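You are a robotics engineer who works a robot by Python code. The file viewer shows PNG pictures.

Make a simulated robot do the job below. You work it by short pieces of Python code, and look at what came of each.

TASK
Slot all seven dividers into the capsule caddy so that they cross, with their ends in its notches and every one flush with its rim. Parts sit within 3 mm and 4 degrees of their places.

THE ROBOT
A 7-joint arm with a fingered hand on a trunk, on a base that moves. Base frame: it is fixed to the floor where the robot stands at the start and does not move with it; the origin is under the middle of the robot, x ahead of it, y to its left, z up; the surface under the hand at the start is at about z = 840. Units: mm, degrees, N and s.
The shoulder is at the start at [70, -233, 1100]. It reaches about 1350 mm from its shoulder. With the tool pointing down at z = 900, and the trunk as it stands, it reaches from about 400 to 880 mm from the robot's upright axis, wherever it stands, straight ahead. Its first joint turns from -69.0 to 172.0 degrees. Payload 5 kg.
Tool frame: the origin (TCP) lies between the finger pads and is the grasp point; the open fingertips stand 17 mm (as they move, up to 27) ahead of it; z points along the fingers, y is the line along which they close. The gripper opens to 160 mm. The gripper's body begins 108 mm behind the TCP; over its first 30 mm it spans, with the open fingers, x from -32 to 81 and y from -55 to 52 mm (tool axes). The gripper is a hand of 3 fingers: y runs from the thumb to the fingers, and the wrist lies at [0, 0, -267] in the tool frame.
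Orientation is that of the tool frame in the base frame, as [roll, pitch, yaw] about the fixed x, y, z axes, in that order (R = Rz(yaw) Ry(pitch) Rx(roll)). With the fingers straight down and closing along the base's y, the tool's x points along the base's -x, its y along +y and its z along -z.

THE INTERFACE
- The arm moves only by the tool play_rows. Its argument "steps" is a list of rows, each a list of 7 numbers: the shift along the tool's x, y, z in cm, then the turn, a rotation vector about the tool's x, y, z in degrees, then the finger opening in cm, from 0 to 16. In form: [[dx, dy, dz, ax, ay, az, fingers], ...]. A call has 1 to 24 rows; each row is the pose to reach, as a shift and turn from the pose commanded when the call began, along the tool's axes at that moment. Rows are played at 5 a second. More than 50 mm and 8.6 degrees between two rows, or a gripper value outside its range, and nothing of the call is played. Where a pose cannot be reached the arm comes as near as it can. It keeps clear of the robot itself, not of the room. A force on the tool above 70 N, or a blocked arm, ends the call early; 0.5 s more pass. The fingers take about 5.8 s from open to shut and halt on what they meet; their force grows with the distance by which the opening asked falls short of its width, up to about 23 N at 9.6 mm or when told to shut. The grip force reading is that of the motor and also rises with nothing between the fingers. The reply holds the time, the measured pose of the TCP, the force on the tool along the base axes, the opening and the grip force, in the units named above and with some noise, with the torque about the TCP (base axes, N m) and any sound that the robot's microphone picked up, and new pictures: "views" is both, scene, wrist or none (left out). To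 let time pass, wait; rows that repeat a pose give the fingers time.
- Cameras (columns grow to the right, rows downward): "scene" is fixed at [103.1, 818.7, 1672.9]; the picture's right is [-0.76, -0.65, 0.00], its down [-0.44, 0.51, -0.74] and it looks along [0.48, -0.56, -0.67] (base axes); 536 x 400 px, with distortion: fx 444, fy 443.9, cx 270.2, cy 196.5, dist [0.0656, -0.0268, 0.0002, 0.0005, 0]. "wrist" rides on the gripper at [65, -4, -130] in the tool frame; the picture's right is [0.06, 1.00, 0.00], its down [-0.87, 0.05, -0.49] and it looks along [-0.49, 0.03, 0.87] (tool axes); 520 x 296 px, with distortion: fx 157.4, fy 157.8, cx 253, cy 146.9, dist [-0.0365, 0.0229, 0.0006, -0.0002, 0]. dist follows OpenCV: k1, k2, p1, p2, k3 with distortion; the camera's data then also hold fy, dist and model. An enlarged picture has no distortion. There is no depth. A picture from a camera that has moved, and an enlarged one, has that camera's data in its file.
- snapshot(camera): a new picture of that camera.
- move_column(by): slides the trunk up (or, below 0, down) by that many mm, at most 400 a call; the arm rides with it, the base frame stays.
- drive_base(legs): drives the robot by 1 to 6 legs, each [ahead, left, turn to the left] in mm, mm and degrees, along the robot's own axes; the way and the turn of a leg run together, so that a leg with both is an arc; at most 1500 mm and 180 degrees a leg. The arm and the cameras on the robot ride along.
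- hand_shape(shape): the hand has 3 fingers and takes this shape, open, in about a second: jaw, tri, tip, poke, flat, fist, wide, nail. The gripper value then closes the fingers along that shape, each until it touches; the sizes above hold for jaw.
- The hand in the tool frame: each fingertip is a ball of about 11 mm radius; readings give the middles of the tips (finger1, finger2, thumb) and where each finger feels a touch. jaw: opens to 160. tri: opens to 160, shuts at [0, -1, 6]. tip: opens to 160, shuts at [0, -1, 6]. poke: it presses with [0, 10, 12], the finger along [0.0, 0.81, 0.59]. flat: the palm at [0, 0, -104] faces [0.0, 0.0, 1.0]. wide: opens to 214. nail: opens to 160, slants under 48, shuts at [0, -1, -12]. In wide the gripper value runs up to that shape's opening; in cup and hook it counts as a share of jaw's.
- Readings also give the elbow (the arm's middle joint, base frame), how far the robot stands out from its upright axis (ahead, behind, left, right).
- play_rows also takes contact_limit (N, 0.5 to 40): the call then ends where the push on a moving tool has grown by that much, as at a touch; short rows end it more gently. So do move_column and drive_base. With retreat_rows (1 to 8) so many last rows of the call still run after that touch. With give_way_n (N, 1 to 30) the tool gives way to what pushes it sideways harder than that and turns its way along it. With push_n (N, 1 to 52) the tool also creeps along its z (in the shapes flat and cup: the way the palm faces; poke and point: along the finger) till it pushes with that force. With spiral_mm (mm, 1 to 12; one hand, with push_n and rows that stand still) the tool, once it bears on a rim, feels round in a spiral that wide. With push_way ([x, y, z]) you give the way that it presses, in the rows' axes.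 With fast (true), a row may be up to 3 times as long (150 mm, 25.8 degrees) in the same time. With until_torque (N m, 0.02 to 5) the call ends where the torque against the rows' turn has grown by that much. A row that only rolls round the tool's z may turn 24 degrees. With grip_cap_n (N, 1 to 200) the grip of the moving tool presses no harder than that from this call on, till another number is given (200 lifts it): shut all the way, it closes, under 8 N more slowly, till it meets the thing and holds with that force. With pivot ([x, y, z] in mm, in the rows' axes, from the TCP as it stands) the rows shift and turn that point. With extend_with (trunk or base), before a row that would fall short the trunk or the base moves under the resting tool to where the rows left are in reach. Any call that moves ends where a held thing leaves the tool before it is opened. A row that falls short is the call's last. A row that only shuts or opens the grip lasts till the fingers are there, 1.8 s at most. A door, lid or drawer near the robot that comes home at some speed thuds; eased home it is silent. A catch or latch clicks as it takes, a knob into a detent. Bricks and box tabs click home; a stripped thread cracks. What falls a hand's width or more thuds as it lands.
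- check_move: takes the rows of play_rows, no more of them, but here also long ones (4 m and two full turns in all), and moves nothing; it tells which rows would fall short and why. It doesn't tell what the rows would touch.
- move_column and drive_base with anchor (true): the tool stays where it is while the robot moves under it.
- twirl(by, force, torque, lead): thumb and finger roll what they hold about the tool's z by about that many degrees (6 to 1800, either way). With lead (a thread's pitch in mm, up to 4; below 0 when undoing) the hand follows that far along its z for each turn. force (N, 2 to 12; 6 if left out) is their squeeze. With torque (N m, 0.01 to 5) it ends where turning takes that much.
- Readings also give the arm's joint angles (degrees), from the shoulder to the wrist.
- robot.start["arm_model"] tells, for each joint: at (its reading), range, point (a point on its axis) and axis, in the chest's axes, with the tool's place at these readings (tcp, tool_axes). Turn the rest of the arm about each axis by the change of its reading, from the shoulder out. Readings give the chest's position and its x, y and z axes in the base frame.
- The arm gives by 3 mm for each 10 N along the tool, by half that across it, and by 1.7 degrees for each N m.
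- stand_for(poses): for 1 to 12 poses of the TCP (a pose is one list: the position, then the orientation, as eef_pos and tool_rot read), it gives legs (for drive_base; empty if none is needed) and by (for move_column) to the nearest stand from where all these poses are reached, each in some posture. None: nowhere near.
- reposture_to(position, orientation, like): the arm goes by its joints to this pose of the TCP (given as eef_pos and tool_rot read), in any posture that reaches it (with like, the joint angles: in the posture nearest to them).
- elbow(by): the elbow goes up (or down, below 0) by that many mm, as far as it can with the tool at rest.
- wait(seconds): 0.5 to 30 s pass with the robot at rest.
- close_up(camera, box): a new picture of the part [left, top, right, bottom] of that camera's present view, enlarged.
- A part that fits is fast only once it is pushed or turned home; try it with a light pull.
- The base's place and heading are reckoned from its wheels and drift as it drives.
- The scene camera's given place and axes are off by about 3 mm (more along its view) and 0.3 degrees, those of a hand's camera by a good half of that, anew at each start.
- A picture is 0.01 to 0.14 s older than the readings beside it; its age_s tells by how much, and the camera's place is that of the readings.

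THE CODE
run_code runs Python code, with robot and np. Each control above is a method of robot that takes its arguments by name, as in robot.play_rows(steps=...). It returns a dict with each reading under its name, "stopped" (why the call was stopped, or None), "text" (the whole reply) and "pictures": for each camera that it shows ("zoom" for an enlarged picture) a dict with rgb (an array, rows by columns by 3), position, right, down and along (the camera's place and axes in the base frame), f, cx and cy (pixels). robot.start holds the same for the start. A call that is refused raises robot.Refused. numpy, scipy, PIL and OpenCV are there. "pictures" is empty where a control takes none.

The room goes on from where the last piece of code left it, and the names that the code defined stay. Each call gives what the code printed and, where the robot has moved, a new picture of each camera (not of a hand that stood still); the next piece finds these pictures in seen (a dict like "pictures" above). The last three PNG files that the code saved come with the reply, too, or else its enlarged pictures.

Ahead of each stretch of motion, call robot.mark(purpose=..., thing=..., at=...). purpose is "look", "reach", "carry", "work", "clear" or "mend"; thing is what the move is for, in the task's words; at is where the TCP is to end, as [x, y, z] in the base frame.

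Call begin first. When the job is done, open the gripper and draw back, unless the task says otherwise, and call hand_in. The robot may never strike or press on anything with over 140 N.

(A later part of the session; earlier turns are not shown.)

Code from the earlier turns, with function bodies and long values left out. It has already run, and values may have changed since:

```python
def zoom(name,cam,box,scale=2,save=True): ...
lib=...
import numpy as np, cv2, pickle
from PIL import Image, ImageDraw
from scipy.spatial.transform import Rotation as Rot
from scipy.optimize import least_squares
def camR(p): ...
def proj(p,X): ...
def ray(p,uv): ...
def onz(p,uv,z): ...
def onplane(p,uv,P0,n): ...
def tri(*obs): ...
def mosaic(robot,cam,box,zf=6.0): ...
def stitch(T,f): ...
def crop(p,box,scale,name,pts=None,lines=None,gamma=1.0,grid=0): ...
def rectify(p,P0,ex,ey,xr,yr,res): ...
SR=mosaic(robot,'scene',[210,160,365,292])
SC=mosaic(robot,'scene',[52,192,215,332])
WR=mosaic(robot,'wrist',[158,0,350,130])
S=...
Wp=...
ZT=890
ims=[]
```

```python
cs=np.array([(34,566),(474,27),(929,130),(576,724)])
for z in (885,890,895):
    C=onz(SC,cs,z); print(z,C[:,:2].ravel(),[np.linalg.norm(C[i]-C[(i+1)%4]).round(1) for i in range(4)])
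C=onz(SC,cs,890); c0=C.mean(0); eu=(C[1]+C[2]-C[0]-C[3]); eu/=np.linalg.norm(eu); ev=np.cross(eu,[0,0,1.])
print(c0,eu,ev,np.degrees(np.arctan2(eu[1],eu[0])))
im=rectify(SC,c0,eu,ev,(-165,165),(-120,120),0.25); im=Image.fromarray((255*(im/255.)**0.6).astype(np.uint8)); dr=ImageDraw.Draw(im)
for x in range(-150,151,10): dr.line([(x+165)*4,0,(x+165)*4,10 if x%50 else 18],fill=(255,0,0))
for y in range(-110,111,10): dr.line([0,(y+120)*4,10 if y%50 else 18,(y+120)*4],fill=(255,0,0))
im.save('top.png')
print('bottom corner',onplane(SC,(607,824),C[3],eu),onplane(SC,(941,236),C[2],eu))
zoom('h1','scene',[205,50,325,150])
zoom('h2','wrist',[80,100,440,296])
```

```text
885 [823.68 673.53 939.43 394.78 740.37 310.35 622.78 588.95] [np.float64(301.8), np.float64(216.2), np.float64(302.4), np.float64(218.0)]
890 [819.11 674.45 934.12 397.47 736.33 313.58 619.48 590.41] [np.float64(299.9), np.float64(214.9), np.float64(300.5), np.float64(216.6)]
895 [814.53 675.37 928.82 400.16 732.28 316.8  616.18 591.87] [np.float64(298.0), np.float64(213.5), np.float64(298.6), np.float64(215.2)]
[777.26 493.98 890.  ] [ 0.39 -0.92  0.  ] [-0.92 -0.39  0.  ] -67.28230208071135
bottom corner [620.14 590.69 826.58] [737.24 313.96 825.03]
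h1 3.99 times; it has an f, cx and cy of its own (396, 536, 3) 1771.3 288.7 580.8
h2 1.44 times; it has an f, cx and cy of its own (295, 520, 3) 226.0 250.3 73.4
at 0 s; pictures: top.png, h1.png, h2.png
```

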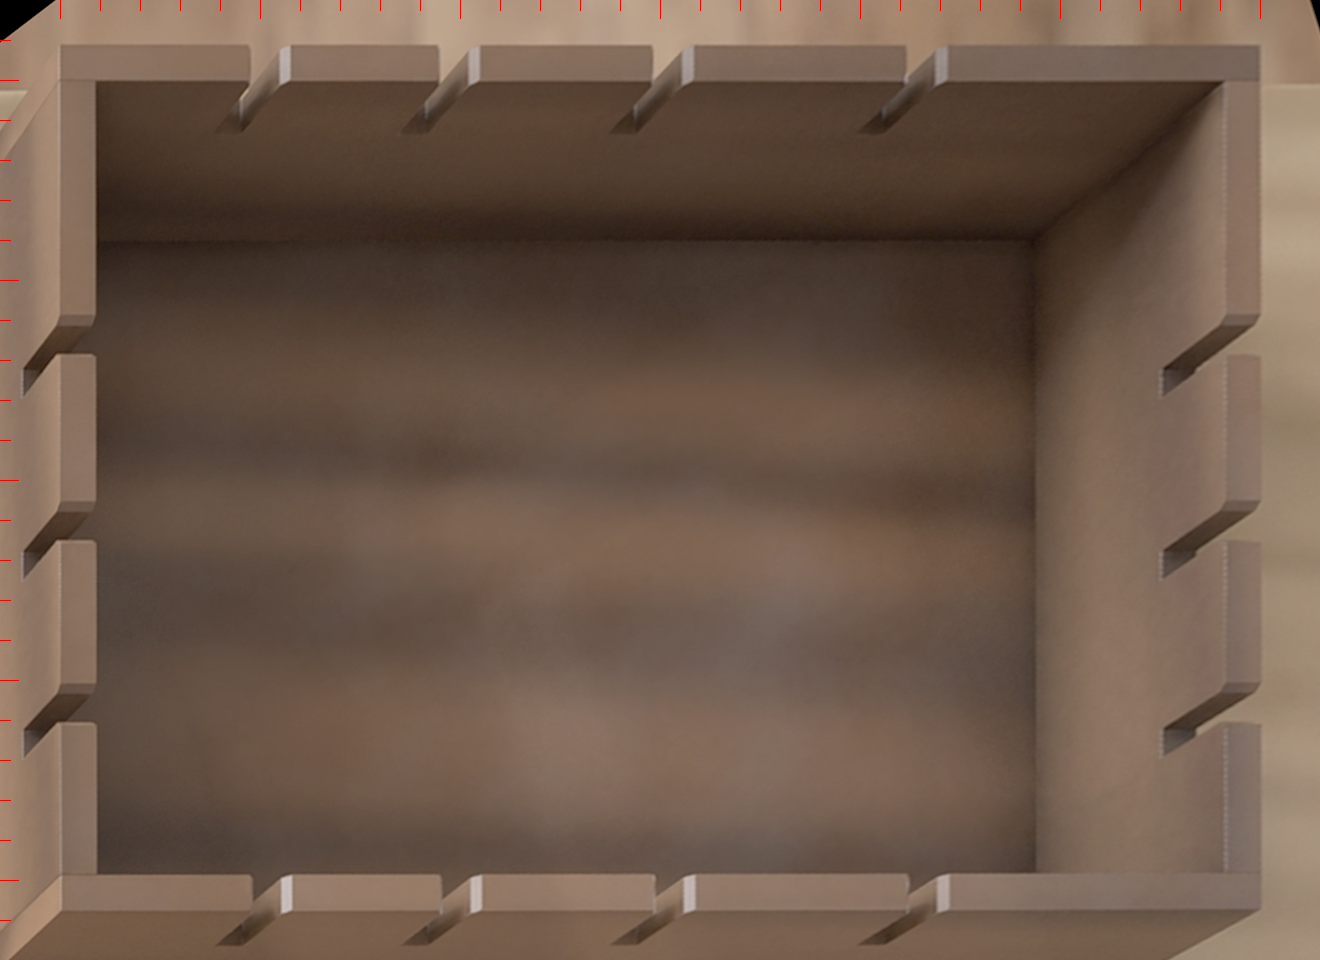

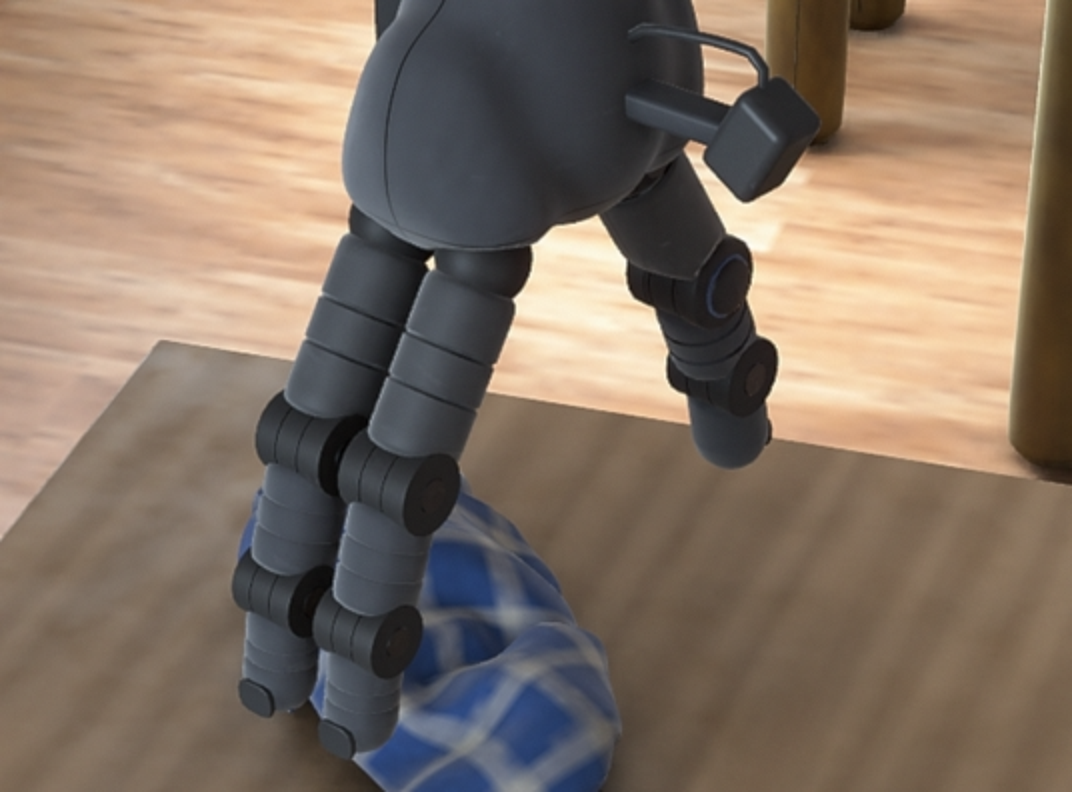

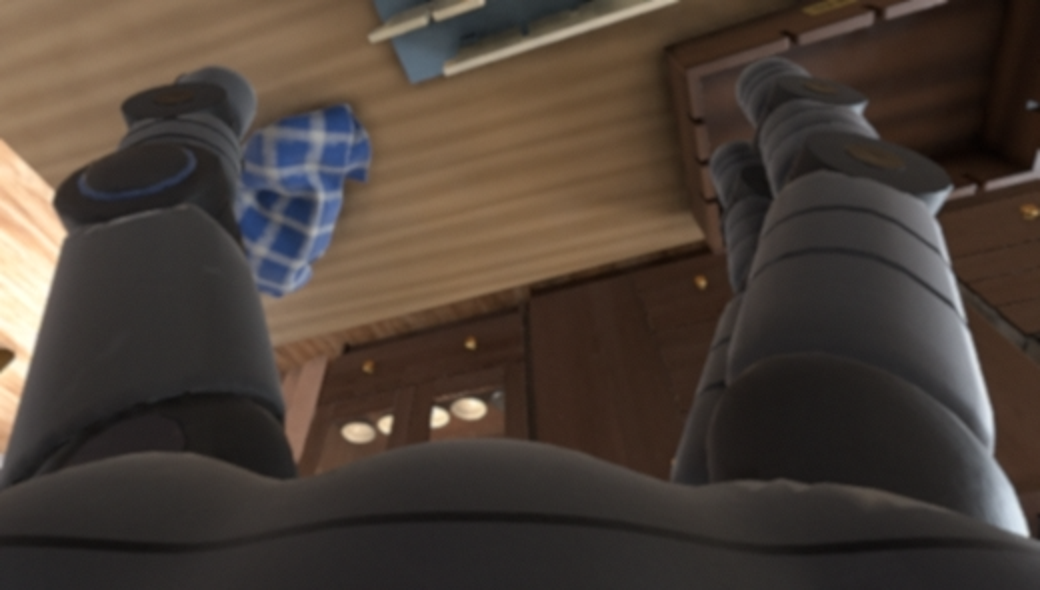

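```python
lib2=r'''
def Rpsi(psi):
    a=np.radians(psi); return np.array([[-np.cos(a),-np.sin(a),0],[-np.sin(a),np.cos(a),0],[0,0,-1.]])
def rpy(R): return Rot.from_matrix(R).as_euler('xyz',degrees=True)
def Rrpy(a): return Rot.from_euler('xyz',a,degrees=True).as_matrix()
def Rz(d): return Rot.from_euler('z',d,degrees=True).as_matrix()
def RV(v): return Rot.from_rotvec(np.radians(v)).as_matrix()
def rv(R): return np.degrees(Rot.from_matrix(R).as_rotvec())
AM=robot.start['arm_model']
Q0=np.array(AM['at']); QR=np.array(AM['range']); AP=np.array(AM['point']); AX=np.array(AM['axis']); AX/=np.linalg.norm(AX,axis=1)[:,None]
def fk(q,full=False):
    R=np.eye(3); t=np.zeros(3); J=[]
    for i in range(7):
        J.append((R@AP[i]+t,R@AX[i]))
        Ri=RV(AX[i]*(q[i]-Q0[i])); t=t+R@(AP[i]-Ri@AP[i]); R=R@Ri
    p=R@np.array(AM['tcp'])+t; RR=R@np.array(AM['tool_axes']).T
    return (p,RR,J) if full else (p,RR)
def ik(p,R,q,w=0.02):
    mid=QR.mean(1); half=(QR[:,1]-QR[:,0])/2
    def f(x):
        a,b=fk(x); return np.r_[a-p,rv(b@R.T)*5,w*50*((x-mid)/half)**3]
    s=least_squares(f,np.clip(q,QR[:,0]+.01,QR[:,1]-.01),bounds=(QR[:,0],QR[:,1]),max_nfev=60)
    return s.x,np.linalg.norm(s.fun[:6])
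'''
open('lib2.py','w').write(lib2); exec(lib2)
poses=[(505,130,885,-68),(722,473,890,-68),(669,195,885,-68),(805,508,890,112),(606,173,885,112),(765,491,890,-68),(709,215,885,-68),(815,565,890,22),(463,116,885,112),(800,610,980,22),(860,460,980,22),(463,116,990,112)]
r=robot.stand_for(poses=[[*p[:3],*rpy(Rpsi(p[3]))] for p in poses]); print(r['text'])
for st in [(0,0,0),(-60,300,0),(-100,450,0),(-60,350,22),(-100,450,22),(-130,520,10)]:
    print('stand',st)
    Rb=Rz(st[2]); ch=np.array([st[0]+5,st[1],1100.])
    for p in poses:
        q0=Q0.copy(); q0[6]=np.clip(60-p[3]+st[2],-170,170)
        q,e=ik(Rb.T@(np.array(p[:3])-ch),Rb.T@Rpsi(p[3]),q0)
        print('  ',p,q.round(0),round(e,1))
```

```text
legs: [[-75.0, 375.0, 0.0], [0.0, 0.0, 15.0]]
by: 0.0
stand (0, 0, 0)
   (505, 130, 885, -68) [107.  10. -89. 118. -84.  20. 172.] 34.8
   (722, 473, 890, -68) [106. -23. -96.  56. -83.  19. 148.] 31.9
   (669, 195, 885, -68) [ 120.    1. -110.   98.  -66.   27.  165.] 0.0
   (805, 508, 890, 112) [106. -23. -99.  49. -76.  20. -36.] 72.3
   (606, 173, 885, 112) [ 124.    3. -112.  109.  -60.   27.   -6.] 0.0
   (765, 491, 890, -68) [106. -23. -97.  52. -80.  19. 146.] 52.2
   (709, 215, 885, -68) [ 119.   -2. -112.   91.  -67.   29.  160.] 0.0
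   (815, 565, 890, 22) [105. -23. -99.  50. -70.  18.  57.] 107.1
   (463, 116, 885, 112) [ 127.    8. -106.  129.  -59.   22.   10.] 0.0
   (800, 610, 980, 22) [ 114.  -23. -102.   53.  -63.   27.   64.] 133.1
   (860, 460, 980, 22) [ 117.  -23. -115.   47.  -68.   41.   55.] 69.6
   (463, 116, 990, 112) [ 135.   11. -102.  126.  -59.   34.    8.] 0.0
stand (-60, 300, 0)
   (505, 130, 885, -68) [ 129.   39. -119.  132.  -68.   20.  157.] 0.0
   (722, 473, 890, -68) [ 119.   -0. -116.   83.  -67.   32.  151.] 0.0
   (669, 195, 885, -68) [ 124.   27. -121.  108.  -67.   24.  146.] 0.0
   (805, 508, 890, 112) [ 118.   -9. -124.   65.  -65.   41.  -37.] 0.0
   (606, 173, 885, 112) [ 127.   31. -122.  118.  -66.   23.  -29.] 0.0
   (765, 491, 890, -68) [ 117.   -4. -118.   74.  -68.   35.  146.] 0.0
   (709, 215, 885, -68) [ 122.   23. -122.  101.  -67.   26.  143.] 0.0
   (815, 565, 890, 22) [ 116.  -17. -128.   56.  -65.   46.   52.] 0.0
   (463, 116, 885, 112) [ 131.   42. -119.  138.  -68.   20.  -20.] 0.0
   (800, 610, 980, 22) [ 124.  -23. -135.   51.  -60.   60.   56.] 0.0
   (860, 460, 980, 22) [ 123.  -11. -134.   56.  -65.   54.   44.] 0.0
   (463, 116, 990, 112) [ 142.   42. -118.  135.  -70.   33.  -23.] 0.0
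stand (-100, 450, 0)
   (505, 130, 885, -68) [ 133.   52. -128.  126.  -74.   19.  136.] 0.0
   (722, 473, 890, -68) [ 120.   11. -121.   88.  -67.   30.  143.] 0.0
   (669, 195, 885, -68) [ 125.   37. -127.  103.  -70.   24.  130.] 0.0
   (805, 508, 890, 112) [ 118.    2. -127.   71.  -66.   38.  -45.] 0.0
   (606, 173, 885, 112) [ 129.   42. -128.  113.  -70.   22.  -47.] 0.0
   (765, 491, 890, -68) [ 118.    7. -122.   79.  -68.   33.  138.] 0.0
   (709, 215, 885, -68) [ 124.   33. -127.   97.  -69.   26.  128.] 0.0
   (815, 565, 890, 22) [ 117.   -4. -127.   64.  -66.   41.   45.] 0.0
   (463, 116, 885, 112) [ 136.   56. -128.  131.  -76.   19.  -43.] 0.0
   (800, 610, 980, 22) [ 124.   -9. -131.   60.  -65.   51.   47.] 0.0
   (860, 460, 980, 22) [ 122.   -1. -136.   59.  -67.   51.   35.] 0.0
   (463, 116, 990, 112) [ 148.   53. -130.  128.  -78.   31.  -46.] 0.0
stand (-60, 350, 22)
   (505, 130, 885, -68) [ 154.   72. -140.  143.  -84.   20.  154.] 0.0
   (722, 473, 890, -68) [ 123.   31. -123.  103.  -70.   25.  158.] 0.0
   (669, 195, 885, -68) [ 136.   59. -132.  121.  -79.   19.  145.] 0.0
   (805, 508, 890, 112) [ 122.   24. -128.   88.  -67.   30.  -30.] 0.0
   (606, 173, 885, 112) [ 140.   64. -132.  129.  -81.   18.  -31.] 0.0
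   (765, 491, 890, -68) [ 122.   28. -124.   95.  -70.   26.  153.] 0.0
   (709, 215, 885, -68) [ 133.   56. -132.  115.  -77.   19.  143.] 0.0
   (815, 565, 890, 22) [ 120.   18. -128.   82.  -67.   32.   60.] 0.0
   (463, 116, 885, 112) [ 161.   73. -147.  144.  -84.   24.  -27.] 24.0
   (800, 610, 980, 22) [ 127.   12. -131.   77.  -67.   42.   61.] 0.0
   (860, 460, 980, 22) [ 128.   23. -134.   80.  -70.   39.   50.] 0.0
   (463, 116, 990, 112) [ 170.   64. -144.  144.  -84.   35.  -24.] 21.7
stand (-100, 450, 22)
   (505, 130, 885, -68) [ 154.   71. -147.  135.  -84.   16.  145.] 72.2
   (722, 473, 890, -68) [ 126.   39. -127.  103.  -72.   24.  148.] 0.0
   (669, 195, 885, -68) [ 140.   67. -137.  114.  -84.   17.  130.] 0.0
   (805, 508, 890, 112) [ 123.   32. -130.   88.  -70.   29.  -39.] 0.0
   (606, 173, 885, 112) [ 153.   70. -147.  123.  -84.   17.  -46.] 1.2
   (765, 491, 890, -68) [ 124.   36. -128.   95.  -71.   26.  145.] 0.0
   (709, 215, 885, -68) [ 137.   62. -136.  108.  -81.   18.  129.] 0.0
   (815, 565, 890, 22) [ 121.   26. -130.   83.  -69.   31.   53.] 0.0
   (463, 116, 885, 112) [ 156.   70. -147.  142.  -84.   17.  -28.] 92.1
   (800, 610, 980, 22) [ 128.   20. -133.   80.  -69.   40.   54.] 0.0
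   (860, 460, 980, 22) [ 129.   29. -137.   78.  -73.   38.   40.] 0.0
   (463, 116, 990, 112) [ 170.   62. -147.  143.  -84.   30.  -26.] 107.8
stand (-130, 520, 10)
   (505, 130, 885, -68) [ 148.   69. -141.  124.  -84.   17.  125.] 0.0
   (722, 473, 890, -68) [ 122.   28. -126.   93.  -69.   27.  139.] 0.0
   (669, 195, 885, -68) [ 131.   53. -133.  103.  -76.   21.  121.] 0.0
   (805, 508, 890, 112) [ 119.   20. -130.   77.  -68.   33.  -48.] 0.0
   (606, 173, 885, 112) [ 135.   59. -134.  111.  -79.   19.  -57.] 0.0
   (765, 491, 890, -68) [ 120.   24. -127.   85.  -69.   30.  135.] 0.0
   (709, 215, 885, -68) [ 128.   49. -133.   97.  -75.   23.  120.] 0.0
   (815, 565, 890, 22) [ 118.   14. -130.   72.  -68.   36.   43.] 0.0
   (463, 116, 885, 112) [ 154.   71. -147.  128.  -84.   17.  -53.] 12.5
   (800, 610, 980, 22) [ 125.    8. -133.   70.  -68.   45.   45.] 0.0
   (860, 460, 980, 22) [ 124.   16. -138.   65.  -71.   45.   31.] 0.0
   (463, 116, 990, 112) [ 162.   64. -147.  126.  -84.   27.  -53.] 40.2
at 0 s; pictures: scene, wrist
```

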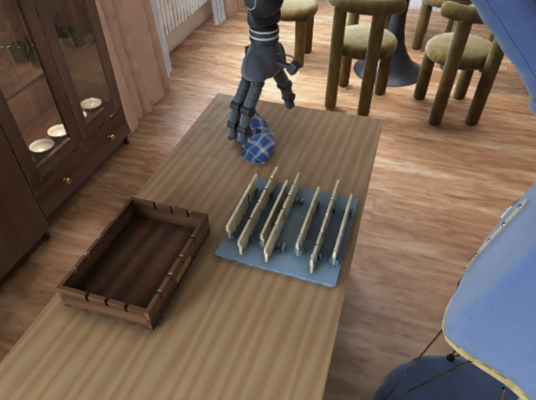

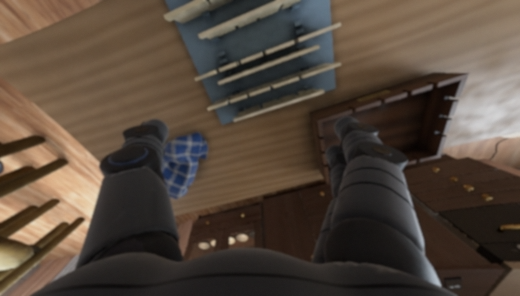

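```python
WC=mosaic(robot,'wrist',[305,65,475,185])
r=robot.snapshot(camera='wrist'); print(r['text'],r['pictures']['wrist']['position'],WC['position'])
robot.mark(purpose='reach',thing='dividers and capsule caddy',at=[576,586,1128])
r=robot.drive_base(legs=[[-100,430,0]]); print(r['text'])
LAST=r
```

```text
taken [ 611.   151.4 1256.9] [ 611.   151.4 1256.9]
clock: 2.5
eef_pos: [576.7, 578.9, 1126.1]
tool_rot: [-179.9, 0.0, 179.6]
contact_force: [0.5, 0.2, 0.1]
moment: [-0.07, 0.0, -0.02]
gripper_width: 160.2
grip_force: 0.1
shape: jaw
fingertips: [[14.9, 89.7, 6.9], [-15.1, 90.1, 6.4], [0.0, -92.1, 5.9]]
joint angles: [132.5, 4.7, -101.8, 88.7, -83.7, 42.4, 81.8]
elbow: [388.0, 178.0, 1474.1]
trunk travel left (down, up): [-490.0, 450.0]
robot x, y, heading: [-102.9, 426.1, -0.2]
stands out: [735.0, 280.0, 280.0, 318.0]
chest position: [-95.5, 427.3, 1099.2]
chest axes: [[1.0, -0.008, -0.0037], [0.0079, 1.0, -0.0012], [0.0037, 0.0012, 1.0]]
at 3 s; pictures: scene, wrist, 041_zoom.png, 042_zoom.png, 043_zoom.png
```

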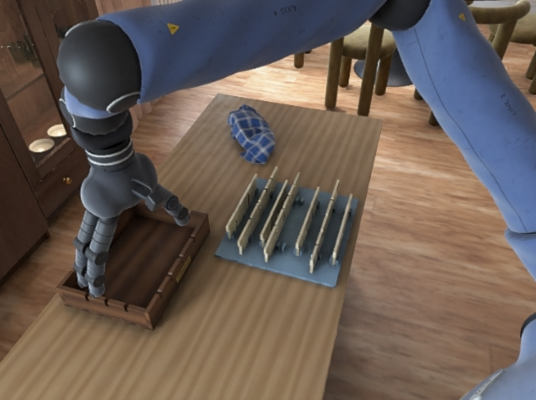

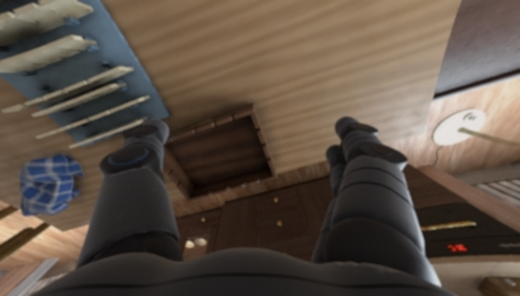

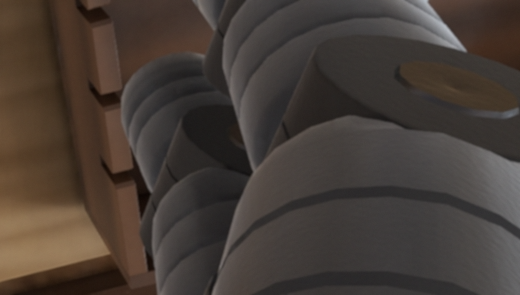

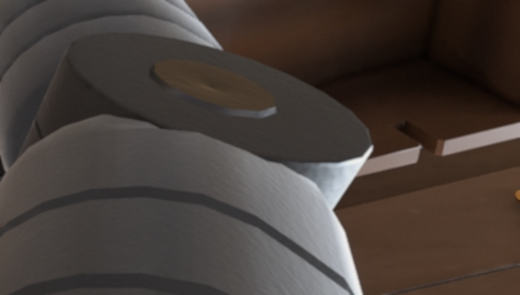

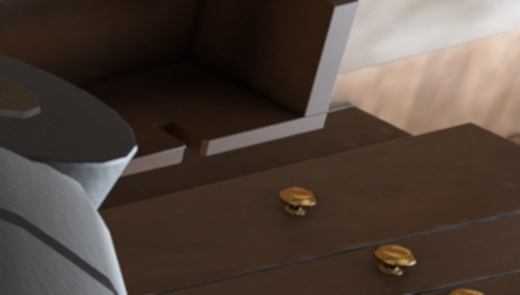

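```python
W2C=mosaic(robot,'wrist',[150,95,290,210])
W2R=mosaic(robot,'wrist',[0,0,180,155])
for n,p in (('W2C',W2C),('W2R',W2R),('WC',WC)):
    print(n,p['rgb'].shape,p['n'],p['cx'],p['cy'],p['position']); Image.fromarray(p['rgb']).save(n+'.png')
np.set_printoptions(precision=4)
for i in range(3):
    r=robot.wait(seconds=0.5); s=robot.snapshot(camera='wrist'); p=s['pictures']['wrist']
    print(r['eef_pos'],r['tool_rot'],r['robot x, y, heading'],r['chest position'],p['position'],p['right'],p['along'])
print(s.keys())
np.set_printoptions(precision=2)
```

```text
W2C (701, 850, 3) 6 627.0 318.0 [ 512.9  575.8 1256.1]
W2R (942, 1063, 3) 12 1501.0 892.0 [ 512.9  575.8 1256.1]
WC (733, 1024, 3) 9 -312.0 500.0 [ 611.   151.4 1256.9]
[577.7, 576.4, 1126.9] [179.9, -0.2, 179.6] [-102.8, 425.8, -0.1] [-94.2, 424.4, 1099.0] [ 512.7  572.5 1256.5] [-0.0533  0.9986  0.0019] [ 0.489   0.0278 -0.8719]
[577.7, 576.3, 1127.3] [179.9, -0.2, 179.5] [-96.8, 423.4, -0.7] [-96.1, 423.6, 1099.0] [ 512.6  572.3 1256.4] [-0.0556  0.9984  0.0006] [ 0.4885  0.0276 -0.8721]
[577.7, 576.3, 1127.3] [179.9, -0.2, 179.5] [-96.8, 423.4, -0.7] [-96.1, 423.6, 1099.0] [ 512.6  572.3 1256.4] [-0.0556  0.9984  0.0005] [ 0.4885  0.0276 -0.8721]
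dict_keys(['stopped', 'text', 'taken', 'pictures'])
at 4 s; pictures: scene, wrist, W2C.png, W2R.png, WC.png
```

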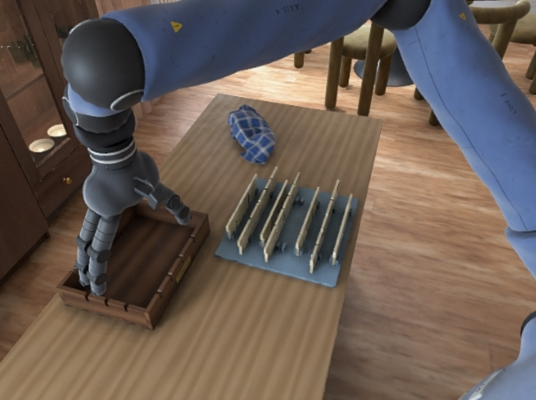

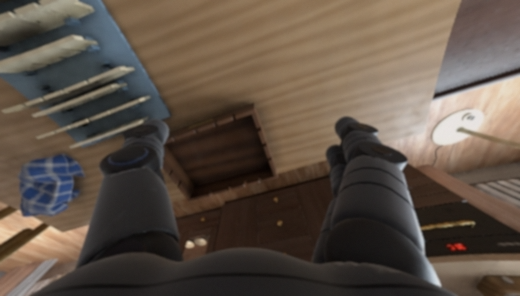

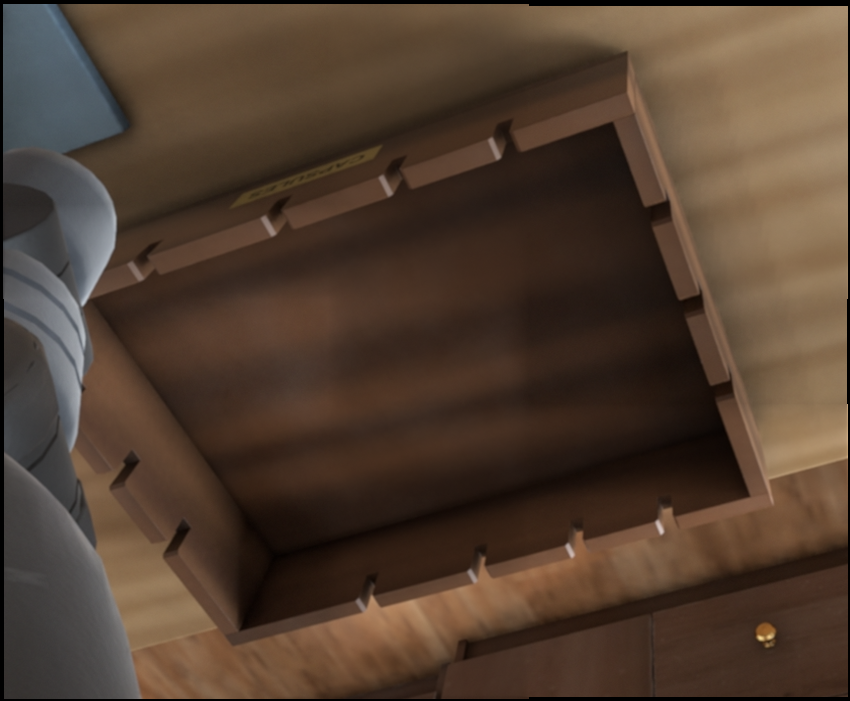

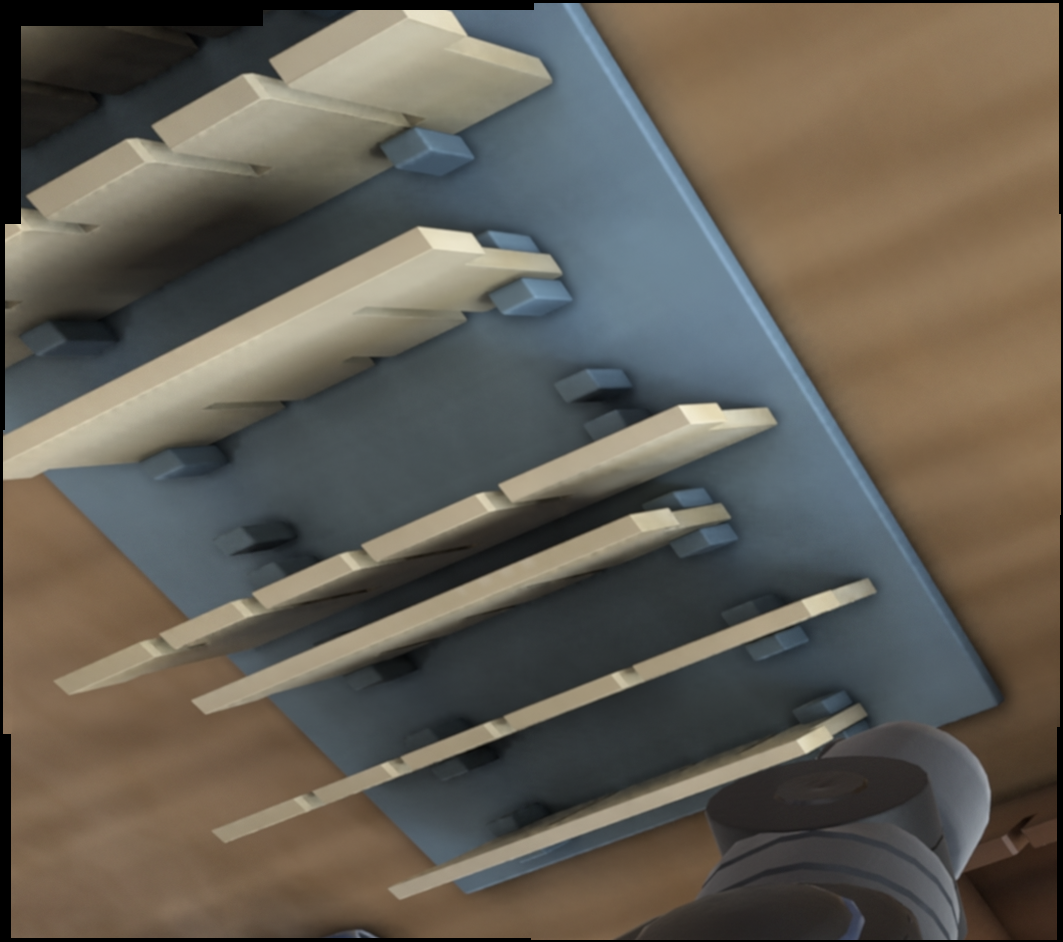

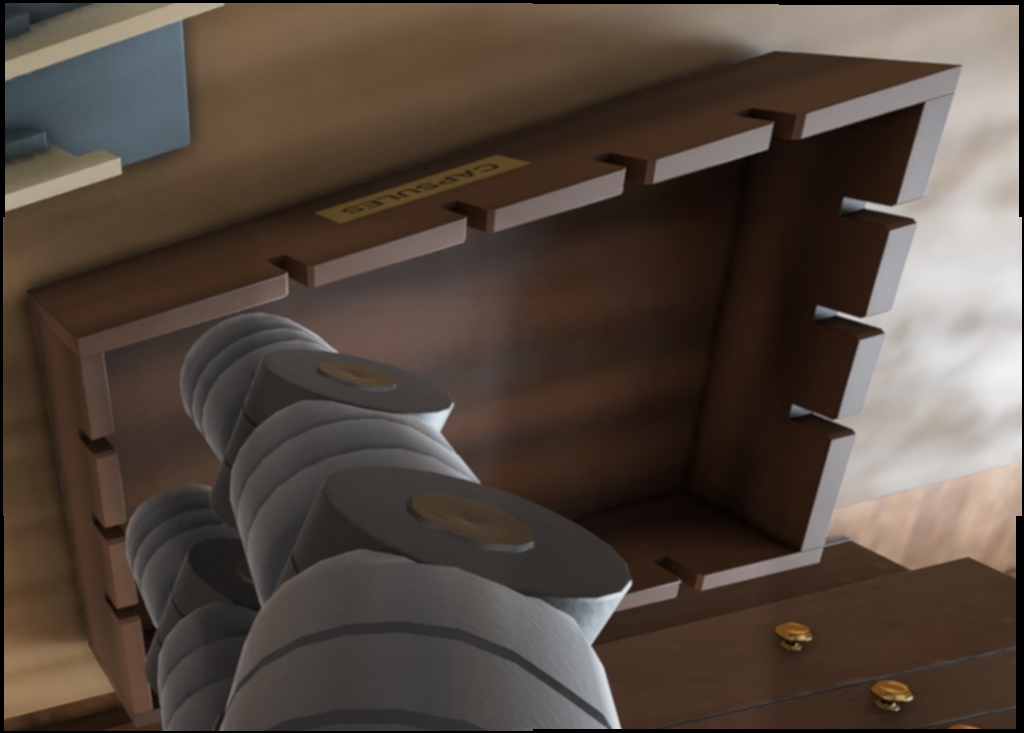

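```python
W3C=mosaic(robot,'wrist',[150,95,290,210])
W3R=mosaic(robot,'wrist',[0,0,180,155])
lib3=r'''
LEV={2:[2,1,2,1],4:[1,3,3,2],6:[3,2,1,2],1:[1,3,2],3:[1,2,2],5:[2,3,1],7:[2,1,3]}
def plate_edges(prof,y0,y1):
    E=[];n=len(prof)
    for i in range(n):
        a,b=prof[i],prof[(i+1)%n]
        for y in (y0,y1): E.append([[a[0],y,a[1]],[b[0],y,b[1]]])
        E.append([[a[0],y0,a[1]],[a[0],y1,a[1]]])
    return E
def geom(k,G):
    """edges (N,2,3), boxes (M,2,3), use flag"""
    U=[G['uA'],G['uB'],G['uC'],G['uD']]; V=[G['vP'],G['vQ'],G['vR']]
    w=G['w']/2; c=G['ch']
    if k=='c':
        a,b,t,H,nd=G['cu'],G['cv'],G['wall'],G['cH'],G['nd']; w=G['cw']/2; c=G['cch']; E=[];B=[];use=[]
        def wall(L,N,y0,y1,swap,L0,L1):
            e=[];u=[];bx=[]
            for y,LL in ((y0,L0),(y1,L1)):
                xs=[-LL]+[v for s in N for v in (s-w-c,s+w+c)]+[LL]
                for i in range(0,len(xs),2): e.append([[xs[i],y,0],[xs[i+1],y,0]]);u.append(1)
                for s in N:
                    for sg in (-1,1): e.append([[s+sg*w,y,-c*1.5],[s+sg*w,y,-nd]]);u.append(1)
                    e.append([[s-w,y,-nd],[s+w,y,-nd]]);u.append(1)
            for s in N:
                for sg in (-1,1):
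                    e.append([[s+sg*(w+c),y0,0],[s+sg*(w+c),y1,0]]);u.append(1)
            xs=[-L]+[v for s in N for v in (s-w,s+w)]+[L]; lo,hi=min(y0,y1),max(y0,y1)
            for i in range(0,len(xs),2):
                bx.append([[xs[i],lo,-H],[xs[i+1],hi,-c]]); bx.append([[xs[i]+c*(i>0),lo,-H],[xs[i+1]-c*(i<len(xs)-2),hi,0]])
            bx.append([[-L,lo,-H],[L,hi,-nd]])
            e=np.array(e,float);bx=np.array(bx,float)
            if swap: e=e[...,[1,0,2]];bx=bx[...,[1,0,2]]
            E.extend(e);B.extend(bx);use.extend(u)
        for sg in (-1,1):
            wall(a,U,sg*b,sg*(b-t),False,a,a-t); wall(b,sorted(-v for v in V),sg*a,sg*(a-t),True,b,b-t)
            for s2 in (-1,1): E.append([[sg*a,s2*b,0],[sg*a,s2*b,-H]]);use.append(1)
            E.append([[-a,sg*b,-H],[a,sg*b,-H]]);use.append(0); E.append([[sg*a,-b,-H],[sg*a,b,-H]]);use.append(0)
        return np.array(E,float),np.array(B,float),np.array(use,bool)
    T,H,eh,el=G['T']/2,G['H'],G['eh'],G['el']; lev=[l*H/4 for l in LEV[k]]
    if k%2==0:
        L=G['LL']; prof=[(-L,0)]
        for s,d in zip(U,lev): prof+=[(s-w-c,0),(s-w,-c),(s-w,-d),(s+w,-d),(s+w,-c),(s+w+c,0)]
        prof+=[(L,0),(L,-eh),(L-el,-eh),(L-el,-H),(-L+el,-H),(-L+el,-eh),(-L,-eh)]
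        xs=[-L]+[v for s in U for v in (s-w-c,s+w+c)]+[L]
        B=[[[xs[i],-T,-eh],[xs[i+1],T,0]] for i in range(0,10,2)]
        xs=[-L+el]+[v for s in U for v in (s-w,s+w)]+[L-el]
        B+=[[[xs[i],-T,-H],[xs[i+1],T,-c]] for i in range(0,10,2)]+[[[s-w-1,-T,-H],[s+w+1,T,-d]] for s,d in zip(U,lev)]
    else:
        L=G['LS']; prof=[(-L,0),(L,0),(L,-eh),(L-el,-eh),(L-el,-H)]
        for s,d in list(zip(V,lev))[::-1]: prof+=[(s+w+c,-H),(s+w,-H+c),(s+w,-d),(s-w,-d),(s-w,-H+c),(s-w-c,-H)]
        prof+=[(-L+el,-H),(-L+el,-eh),(-L,-eh)]
        xs=[-L+el]+[v for s in V for v in (s-w,s+w)]+[L-el]
        B=[[[-L,-T,-eh],[-L+el+1,T,0]],[[L-el-1,-T,-eh],[L,T,0]]]+[[[xs[i],-T,-H],[xs[i+1],T,0]] for i in range(0,8,2)]+[[[s-w-1,-T,-d],[s+w+1,T,0]] for s,d in zip(V,lev)]
    E=np.array(plate_edges(prof,-T,T),float)
    top=(E[:,:,2]==0).all(1); end=(np.abs(E[:,:,0])>L-el-0.1).all(1)&(E[:,0,0]*E[:,1,0]>0)
    vert=(np.abs(E[:,0,2]-E[:,1,2])>8)
    return E,np.array(B,float),top|end|vert|((E[:,:,2]==-H).all(1)&G.get('bot',False))
def hidden(X,cam,objs):
    h=np.zeros(len(X),bool)
    for (R,t,B) in objs:
        o=(X-t)@R; d=(cam-t)@R-o; d=np.where(np.abs(d)<1e-9,1e-9,d)
        lo=B[:,0]+0.03; hi=B[:,1]-0.03
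        t0=(lo[None]-o[:,None])/d[:,None]; t1=(hi[None]-o[:,None])/d[:,None]
        a=np.minimum(t0,t1).max(-1); b=np.maximum(t0,t1).min(-1)
        h|=((a<b)&(b>0)&(a<1)).any(1)
    return h
def hid_caps(X,cam,caps):
    h=np.zeros(len(X),bool); d=cam-X; dd=(d*d).sum(1)
    for a,b,r in caps:
        n=max(2,int(np.linalg.norm(b-a)/4))
        for s in np.linspace(0,1,n):
            c=a+(b-a)*s; t=np.clip(((c-X)*d).sum(1)/dd,0,1); h|=np.linalg.norm(X+d*t[:,None]-c,axis=1)<r
    return h
def samples(p,G,POSE,keys=None,step=1.5,caps=None):
    GE={k:geom(k,G) for k in POSE}; objs=[(*POSE[k],GE[k][1]) for k in POSE]; out={}
    Hh,Ww=p['rgb'].shape[:2]
    for k in (keys or POSE):
        E,B,use=GE[k]; R,t=POSE[k]; L=np.linalg.norm(E[:,1]-E[:,0],axis=1); idx=[];fr=[]
        for i,l in enumerate(L):
            n=max(1,int((l-2.4)/step)); m=min(1.2/l,0.45); f=m+(1-2*m)*(np.arange(n)+.5)/n; idx+=[i]*n; fr+=list(f)
        idx=np.array(idx);fr=np.array(fr)
        X=(E[idx,0]+(E[idx,1]-E[idx,0])*fr[:,None])@R.T+t; D=((E[idx,1]-E[idx,0])/L[idx,None])@R.T
        uv=proj(p,X); ok=((X-p['position'])@p['along']>20)&(uv[:,0]>8)&(uv[:,1]>8)&(uv[:,0]<Ww-9)&(uv[:,1]<Hh-9)
        idx,fr,X,D,uv=idx[ok],fr[ok],X[ok],D[ok],uv[ok]
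        if len(X)==0: continue
        ok=~hidden(X,p['position'],objs)
        cp=caps if caps is not None else p.get('caps')
        if cp: ok&=~hid_caps(X,p['position'],cp)
        idx,fr,X,D,uv=idx[ok],fr[ok],X[ok],D[ok],uv[ok]
        if len(X)==0: continue
        tg=proj(p,X+D*0.1)-uv; tg/=np.linalg.norm(tg,axis=1)[:,None]+1e-12
        out[k]=dict(idx=idx,fr=fr,uv=uv,n=np.stack([-tg[:,1],tg[:,0]],1),use=use[idx],X=X)
    return out
def match(p,sm,rng,thr=2.0):
    if 'sm' not in p: p['sm']=cv2.GaussianBlur(p['rgb'].astype(np.float32),(0,0),0.8)
    im=p['sm']; out={}; s=np.arange(-rng-1,rng+1.01,0.5)
    for k,a in sm.items():
        u=a['use']; uv=a['uv'][u]; n=a['n'][u]
        if len(uv)==0: continue
        tg=np.stack([n[:,1],-n[:,0]],1); pr=0
        for o in (-1.5,0,1.5):
            q=(uv[:,None]+s[None,:,None]*n[:,None]+o*tg[:,None]).astype(np.float32)
            pr=pr+cv2.remap(im,q[...,0],q[...,1],cv2.INTER_CUBIC)/3
        g=np.linalg.norm(pr[:,2:]-pr[:,:-2],axis=-1)/1.732; ss=s[1:-1]
        j=(g*np.exp(-0.5*(ss/(1.2*rng))**2)).argmax(1); r=np.arange(len(j))
        for _ in range(3):
            jm=np.clip(j-1,0,len(ss)-1); jp=np.clip(j+1,0,len(ss)-1); j=np.where(g[r,jp]>g[r,j],jp,np.where(g[r,jm]>g[r,j],jm,j))
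        ok=(j>0)&(j<len(ss)-1)&(g[r,j]>thr)&(pr.max(-1).min(1)>3); j=np.clip(j,1,len(ss)-2)
        gm,g0,gp=g[r,j-1],g[r,j],g[r,j+1]; off=ss[j]+0.25*(gm-gp)/np.minimum(gm-2*g0+gp,-1e-6)
        if ok.sum(): out[k]=dict(idx=a['idx'][u][ok],fr=a['fr'][u][ok],n=n[ok],q=(uv+off[:,None]*n)[ok],w=np.clip(g0[ok]/6,0.3,1))
    return out
def overlay(p,G,POSE,name,box=None,scale=1,gamma=0.75,keys=None):
    box=box or (0,0,p['rgb'].shape[1],p['rgb'].shape[0])
    im=crop(p,box,scale,None,gamma=gamma); d=ImageDraw.Draw(im)
    for k,a in samples(p,G,POSE,keys,step=1.5).items():
        for q,u in zip(a['uv'],a['use']):
            x,y=(q[0]-int(box[0])+.5)*scale-.5,(q[1]-int(box[1])+.5)*scale-.5
            d.point((round(x),round(y)),fill=(255,0,0) if k!='c' else (0,255,0))
    if name: im.save(name)
    return im
def camfix(p,loc=None,wor=None,fs=0,piv=None):
    q=dict(p); R=camR(p).T; t=np.array(p['position'],float)
    if loc is not None: t=t+R@loc[:3]; R=R@RV(loc[3:])
    if wor is not None:
        Rw=RV(wor[3:]); c=t if piv is None else piv; t=c+Rw@(t-c)+wor[:3]; R=Rw@R
    q.update(position=t,right=R[:,0],down=R[:,1],along=R[:,2],f=p['f']*(1+fs/100)); return q
'''
open('lib3.py','w').write(lib3); exec(lib3)
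G=dict(uA=-96.5,uB=-49.5,uC=3.5,uD=66.5,vP=-36,vQ=10.2,vR=55.3,w=7.3,ch=1.5,cw=7.3,cch=1.5,cu=149.2,cv=107.3,wall=9,cH=63,nd=17,T=5.8,H=55,eh=17,el=9,LL=148,LS=106)
PP={'c':np.array([774,495,-67.3])}
for k in S:
    n=onz(SR,S[k]['n'],893); f=onz(SR,S[k]['f'],893); c=(n.mean(0)+f.mean(0))/2
    PP[k]=np.array([c[0],c[1],112. if k in (1,2,4,5) else -68.])
def mkpose(PP,zc,zd): return {k:(Rz(v[2]),np.array([v[0],v[1],zc if k=='c' else zd])) for k,v in PP.items()}
POSE=mkpose(PP,893.5,893)
# initial camera fixes from hand-picked points
def corner(k,e,i):
    R,t=POSE[k]; L=G['LL'] if k%2==0 else G['LS']; eu=Rz(112)[:,0]; ev=Rz(112)[:,1]
    return t+eu*L*(1 if e=='n' else -1)+ev*2.9*(1 if i else -1)
def ccorner(su,sv): R,t=POSE['c']; return t+R@[su*G['cu'],sv*G['cv'],0]
ob1=[(WR,Wp[k][e][i],corner(k,e,i)) for k in Wp for e in Wp[k] for i in (0,1)]+[(WC,(962,65),ccorner(-1,-1)),(WC,(78,340),ccorner(1,-1)),(WC,(820,562),ccorner(-1,1))]
ob2=[(W2C,(628,93),ccorner(-1,-1)),(W2C,(773,503),ccorner(-1,1)),(W2C,(233,645),ccorner(1,1)),(W2R,(388,889),corner(1,'f',1)),(W2R,(212,831),corner(2,'f',1)),(W2R,(54,682),corner(4,'f',1)),(W2R,(679,405),corner(4,'n',1)),(W2R,(419,227),corner(5,'n',1))]
INIT=[]
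for ob in (ob1,ob2):
    s=least_squares(lambda x:np.concatenate([proj(camfix(p,None,x),X)-uv for p,uv,X in ob]),np.zeros(6)); print(s.x,np.abs(s.fun).max()); INIT.append(s.x)
overlay(SR,G,POSE,'o1.png',scale=1.4); overlay(SC,G,POSE,'o2.png',scale=1.4); overlay(camfix(W3R,None,INIT[1]),G,POSE,'o3.png',scale=1.2)
```

```text
[ 3.11  7.29 -9.54 -0.23 -0.14 -0.06] 4.537822029201777
[ 2.5   9.21 -8.1   0.16 -0.19  0.4 ] 1.2538135265335768
at 4 s; pictures: o1.png, o2.png, o3.png
```

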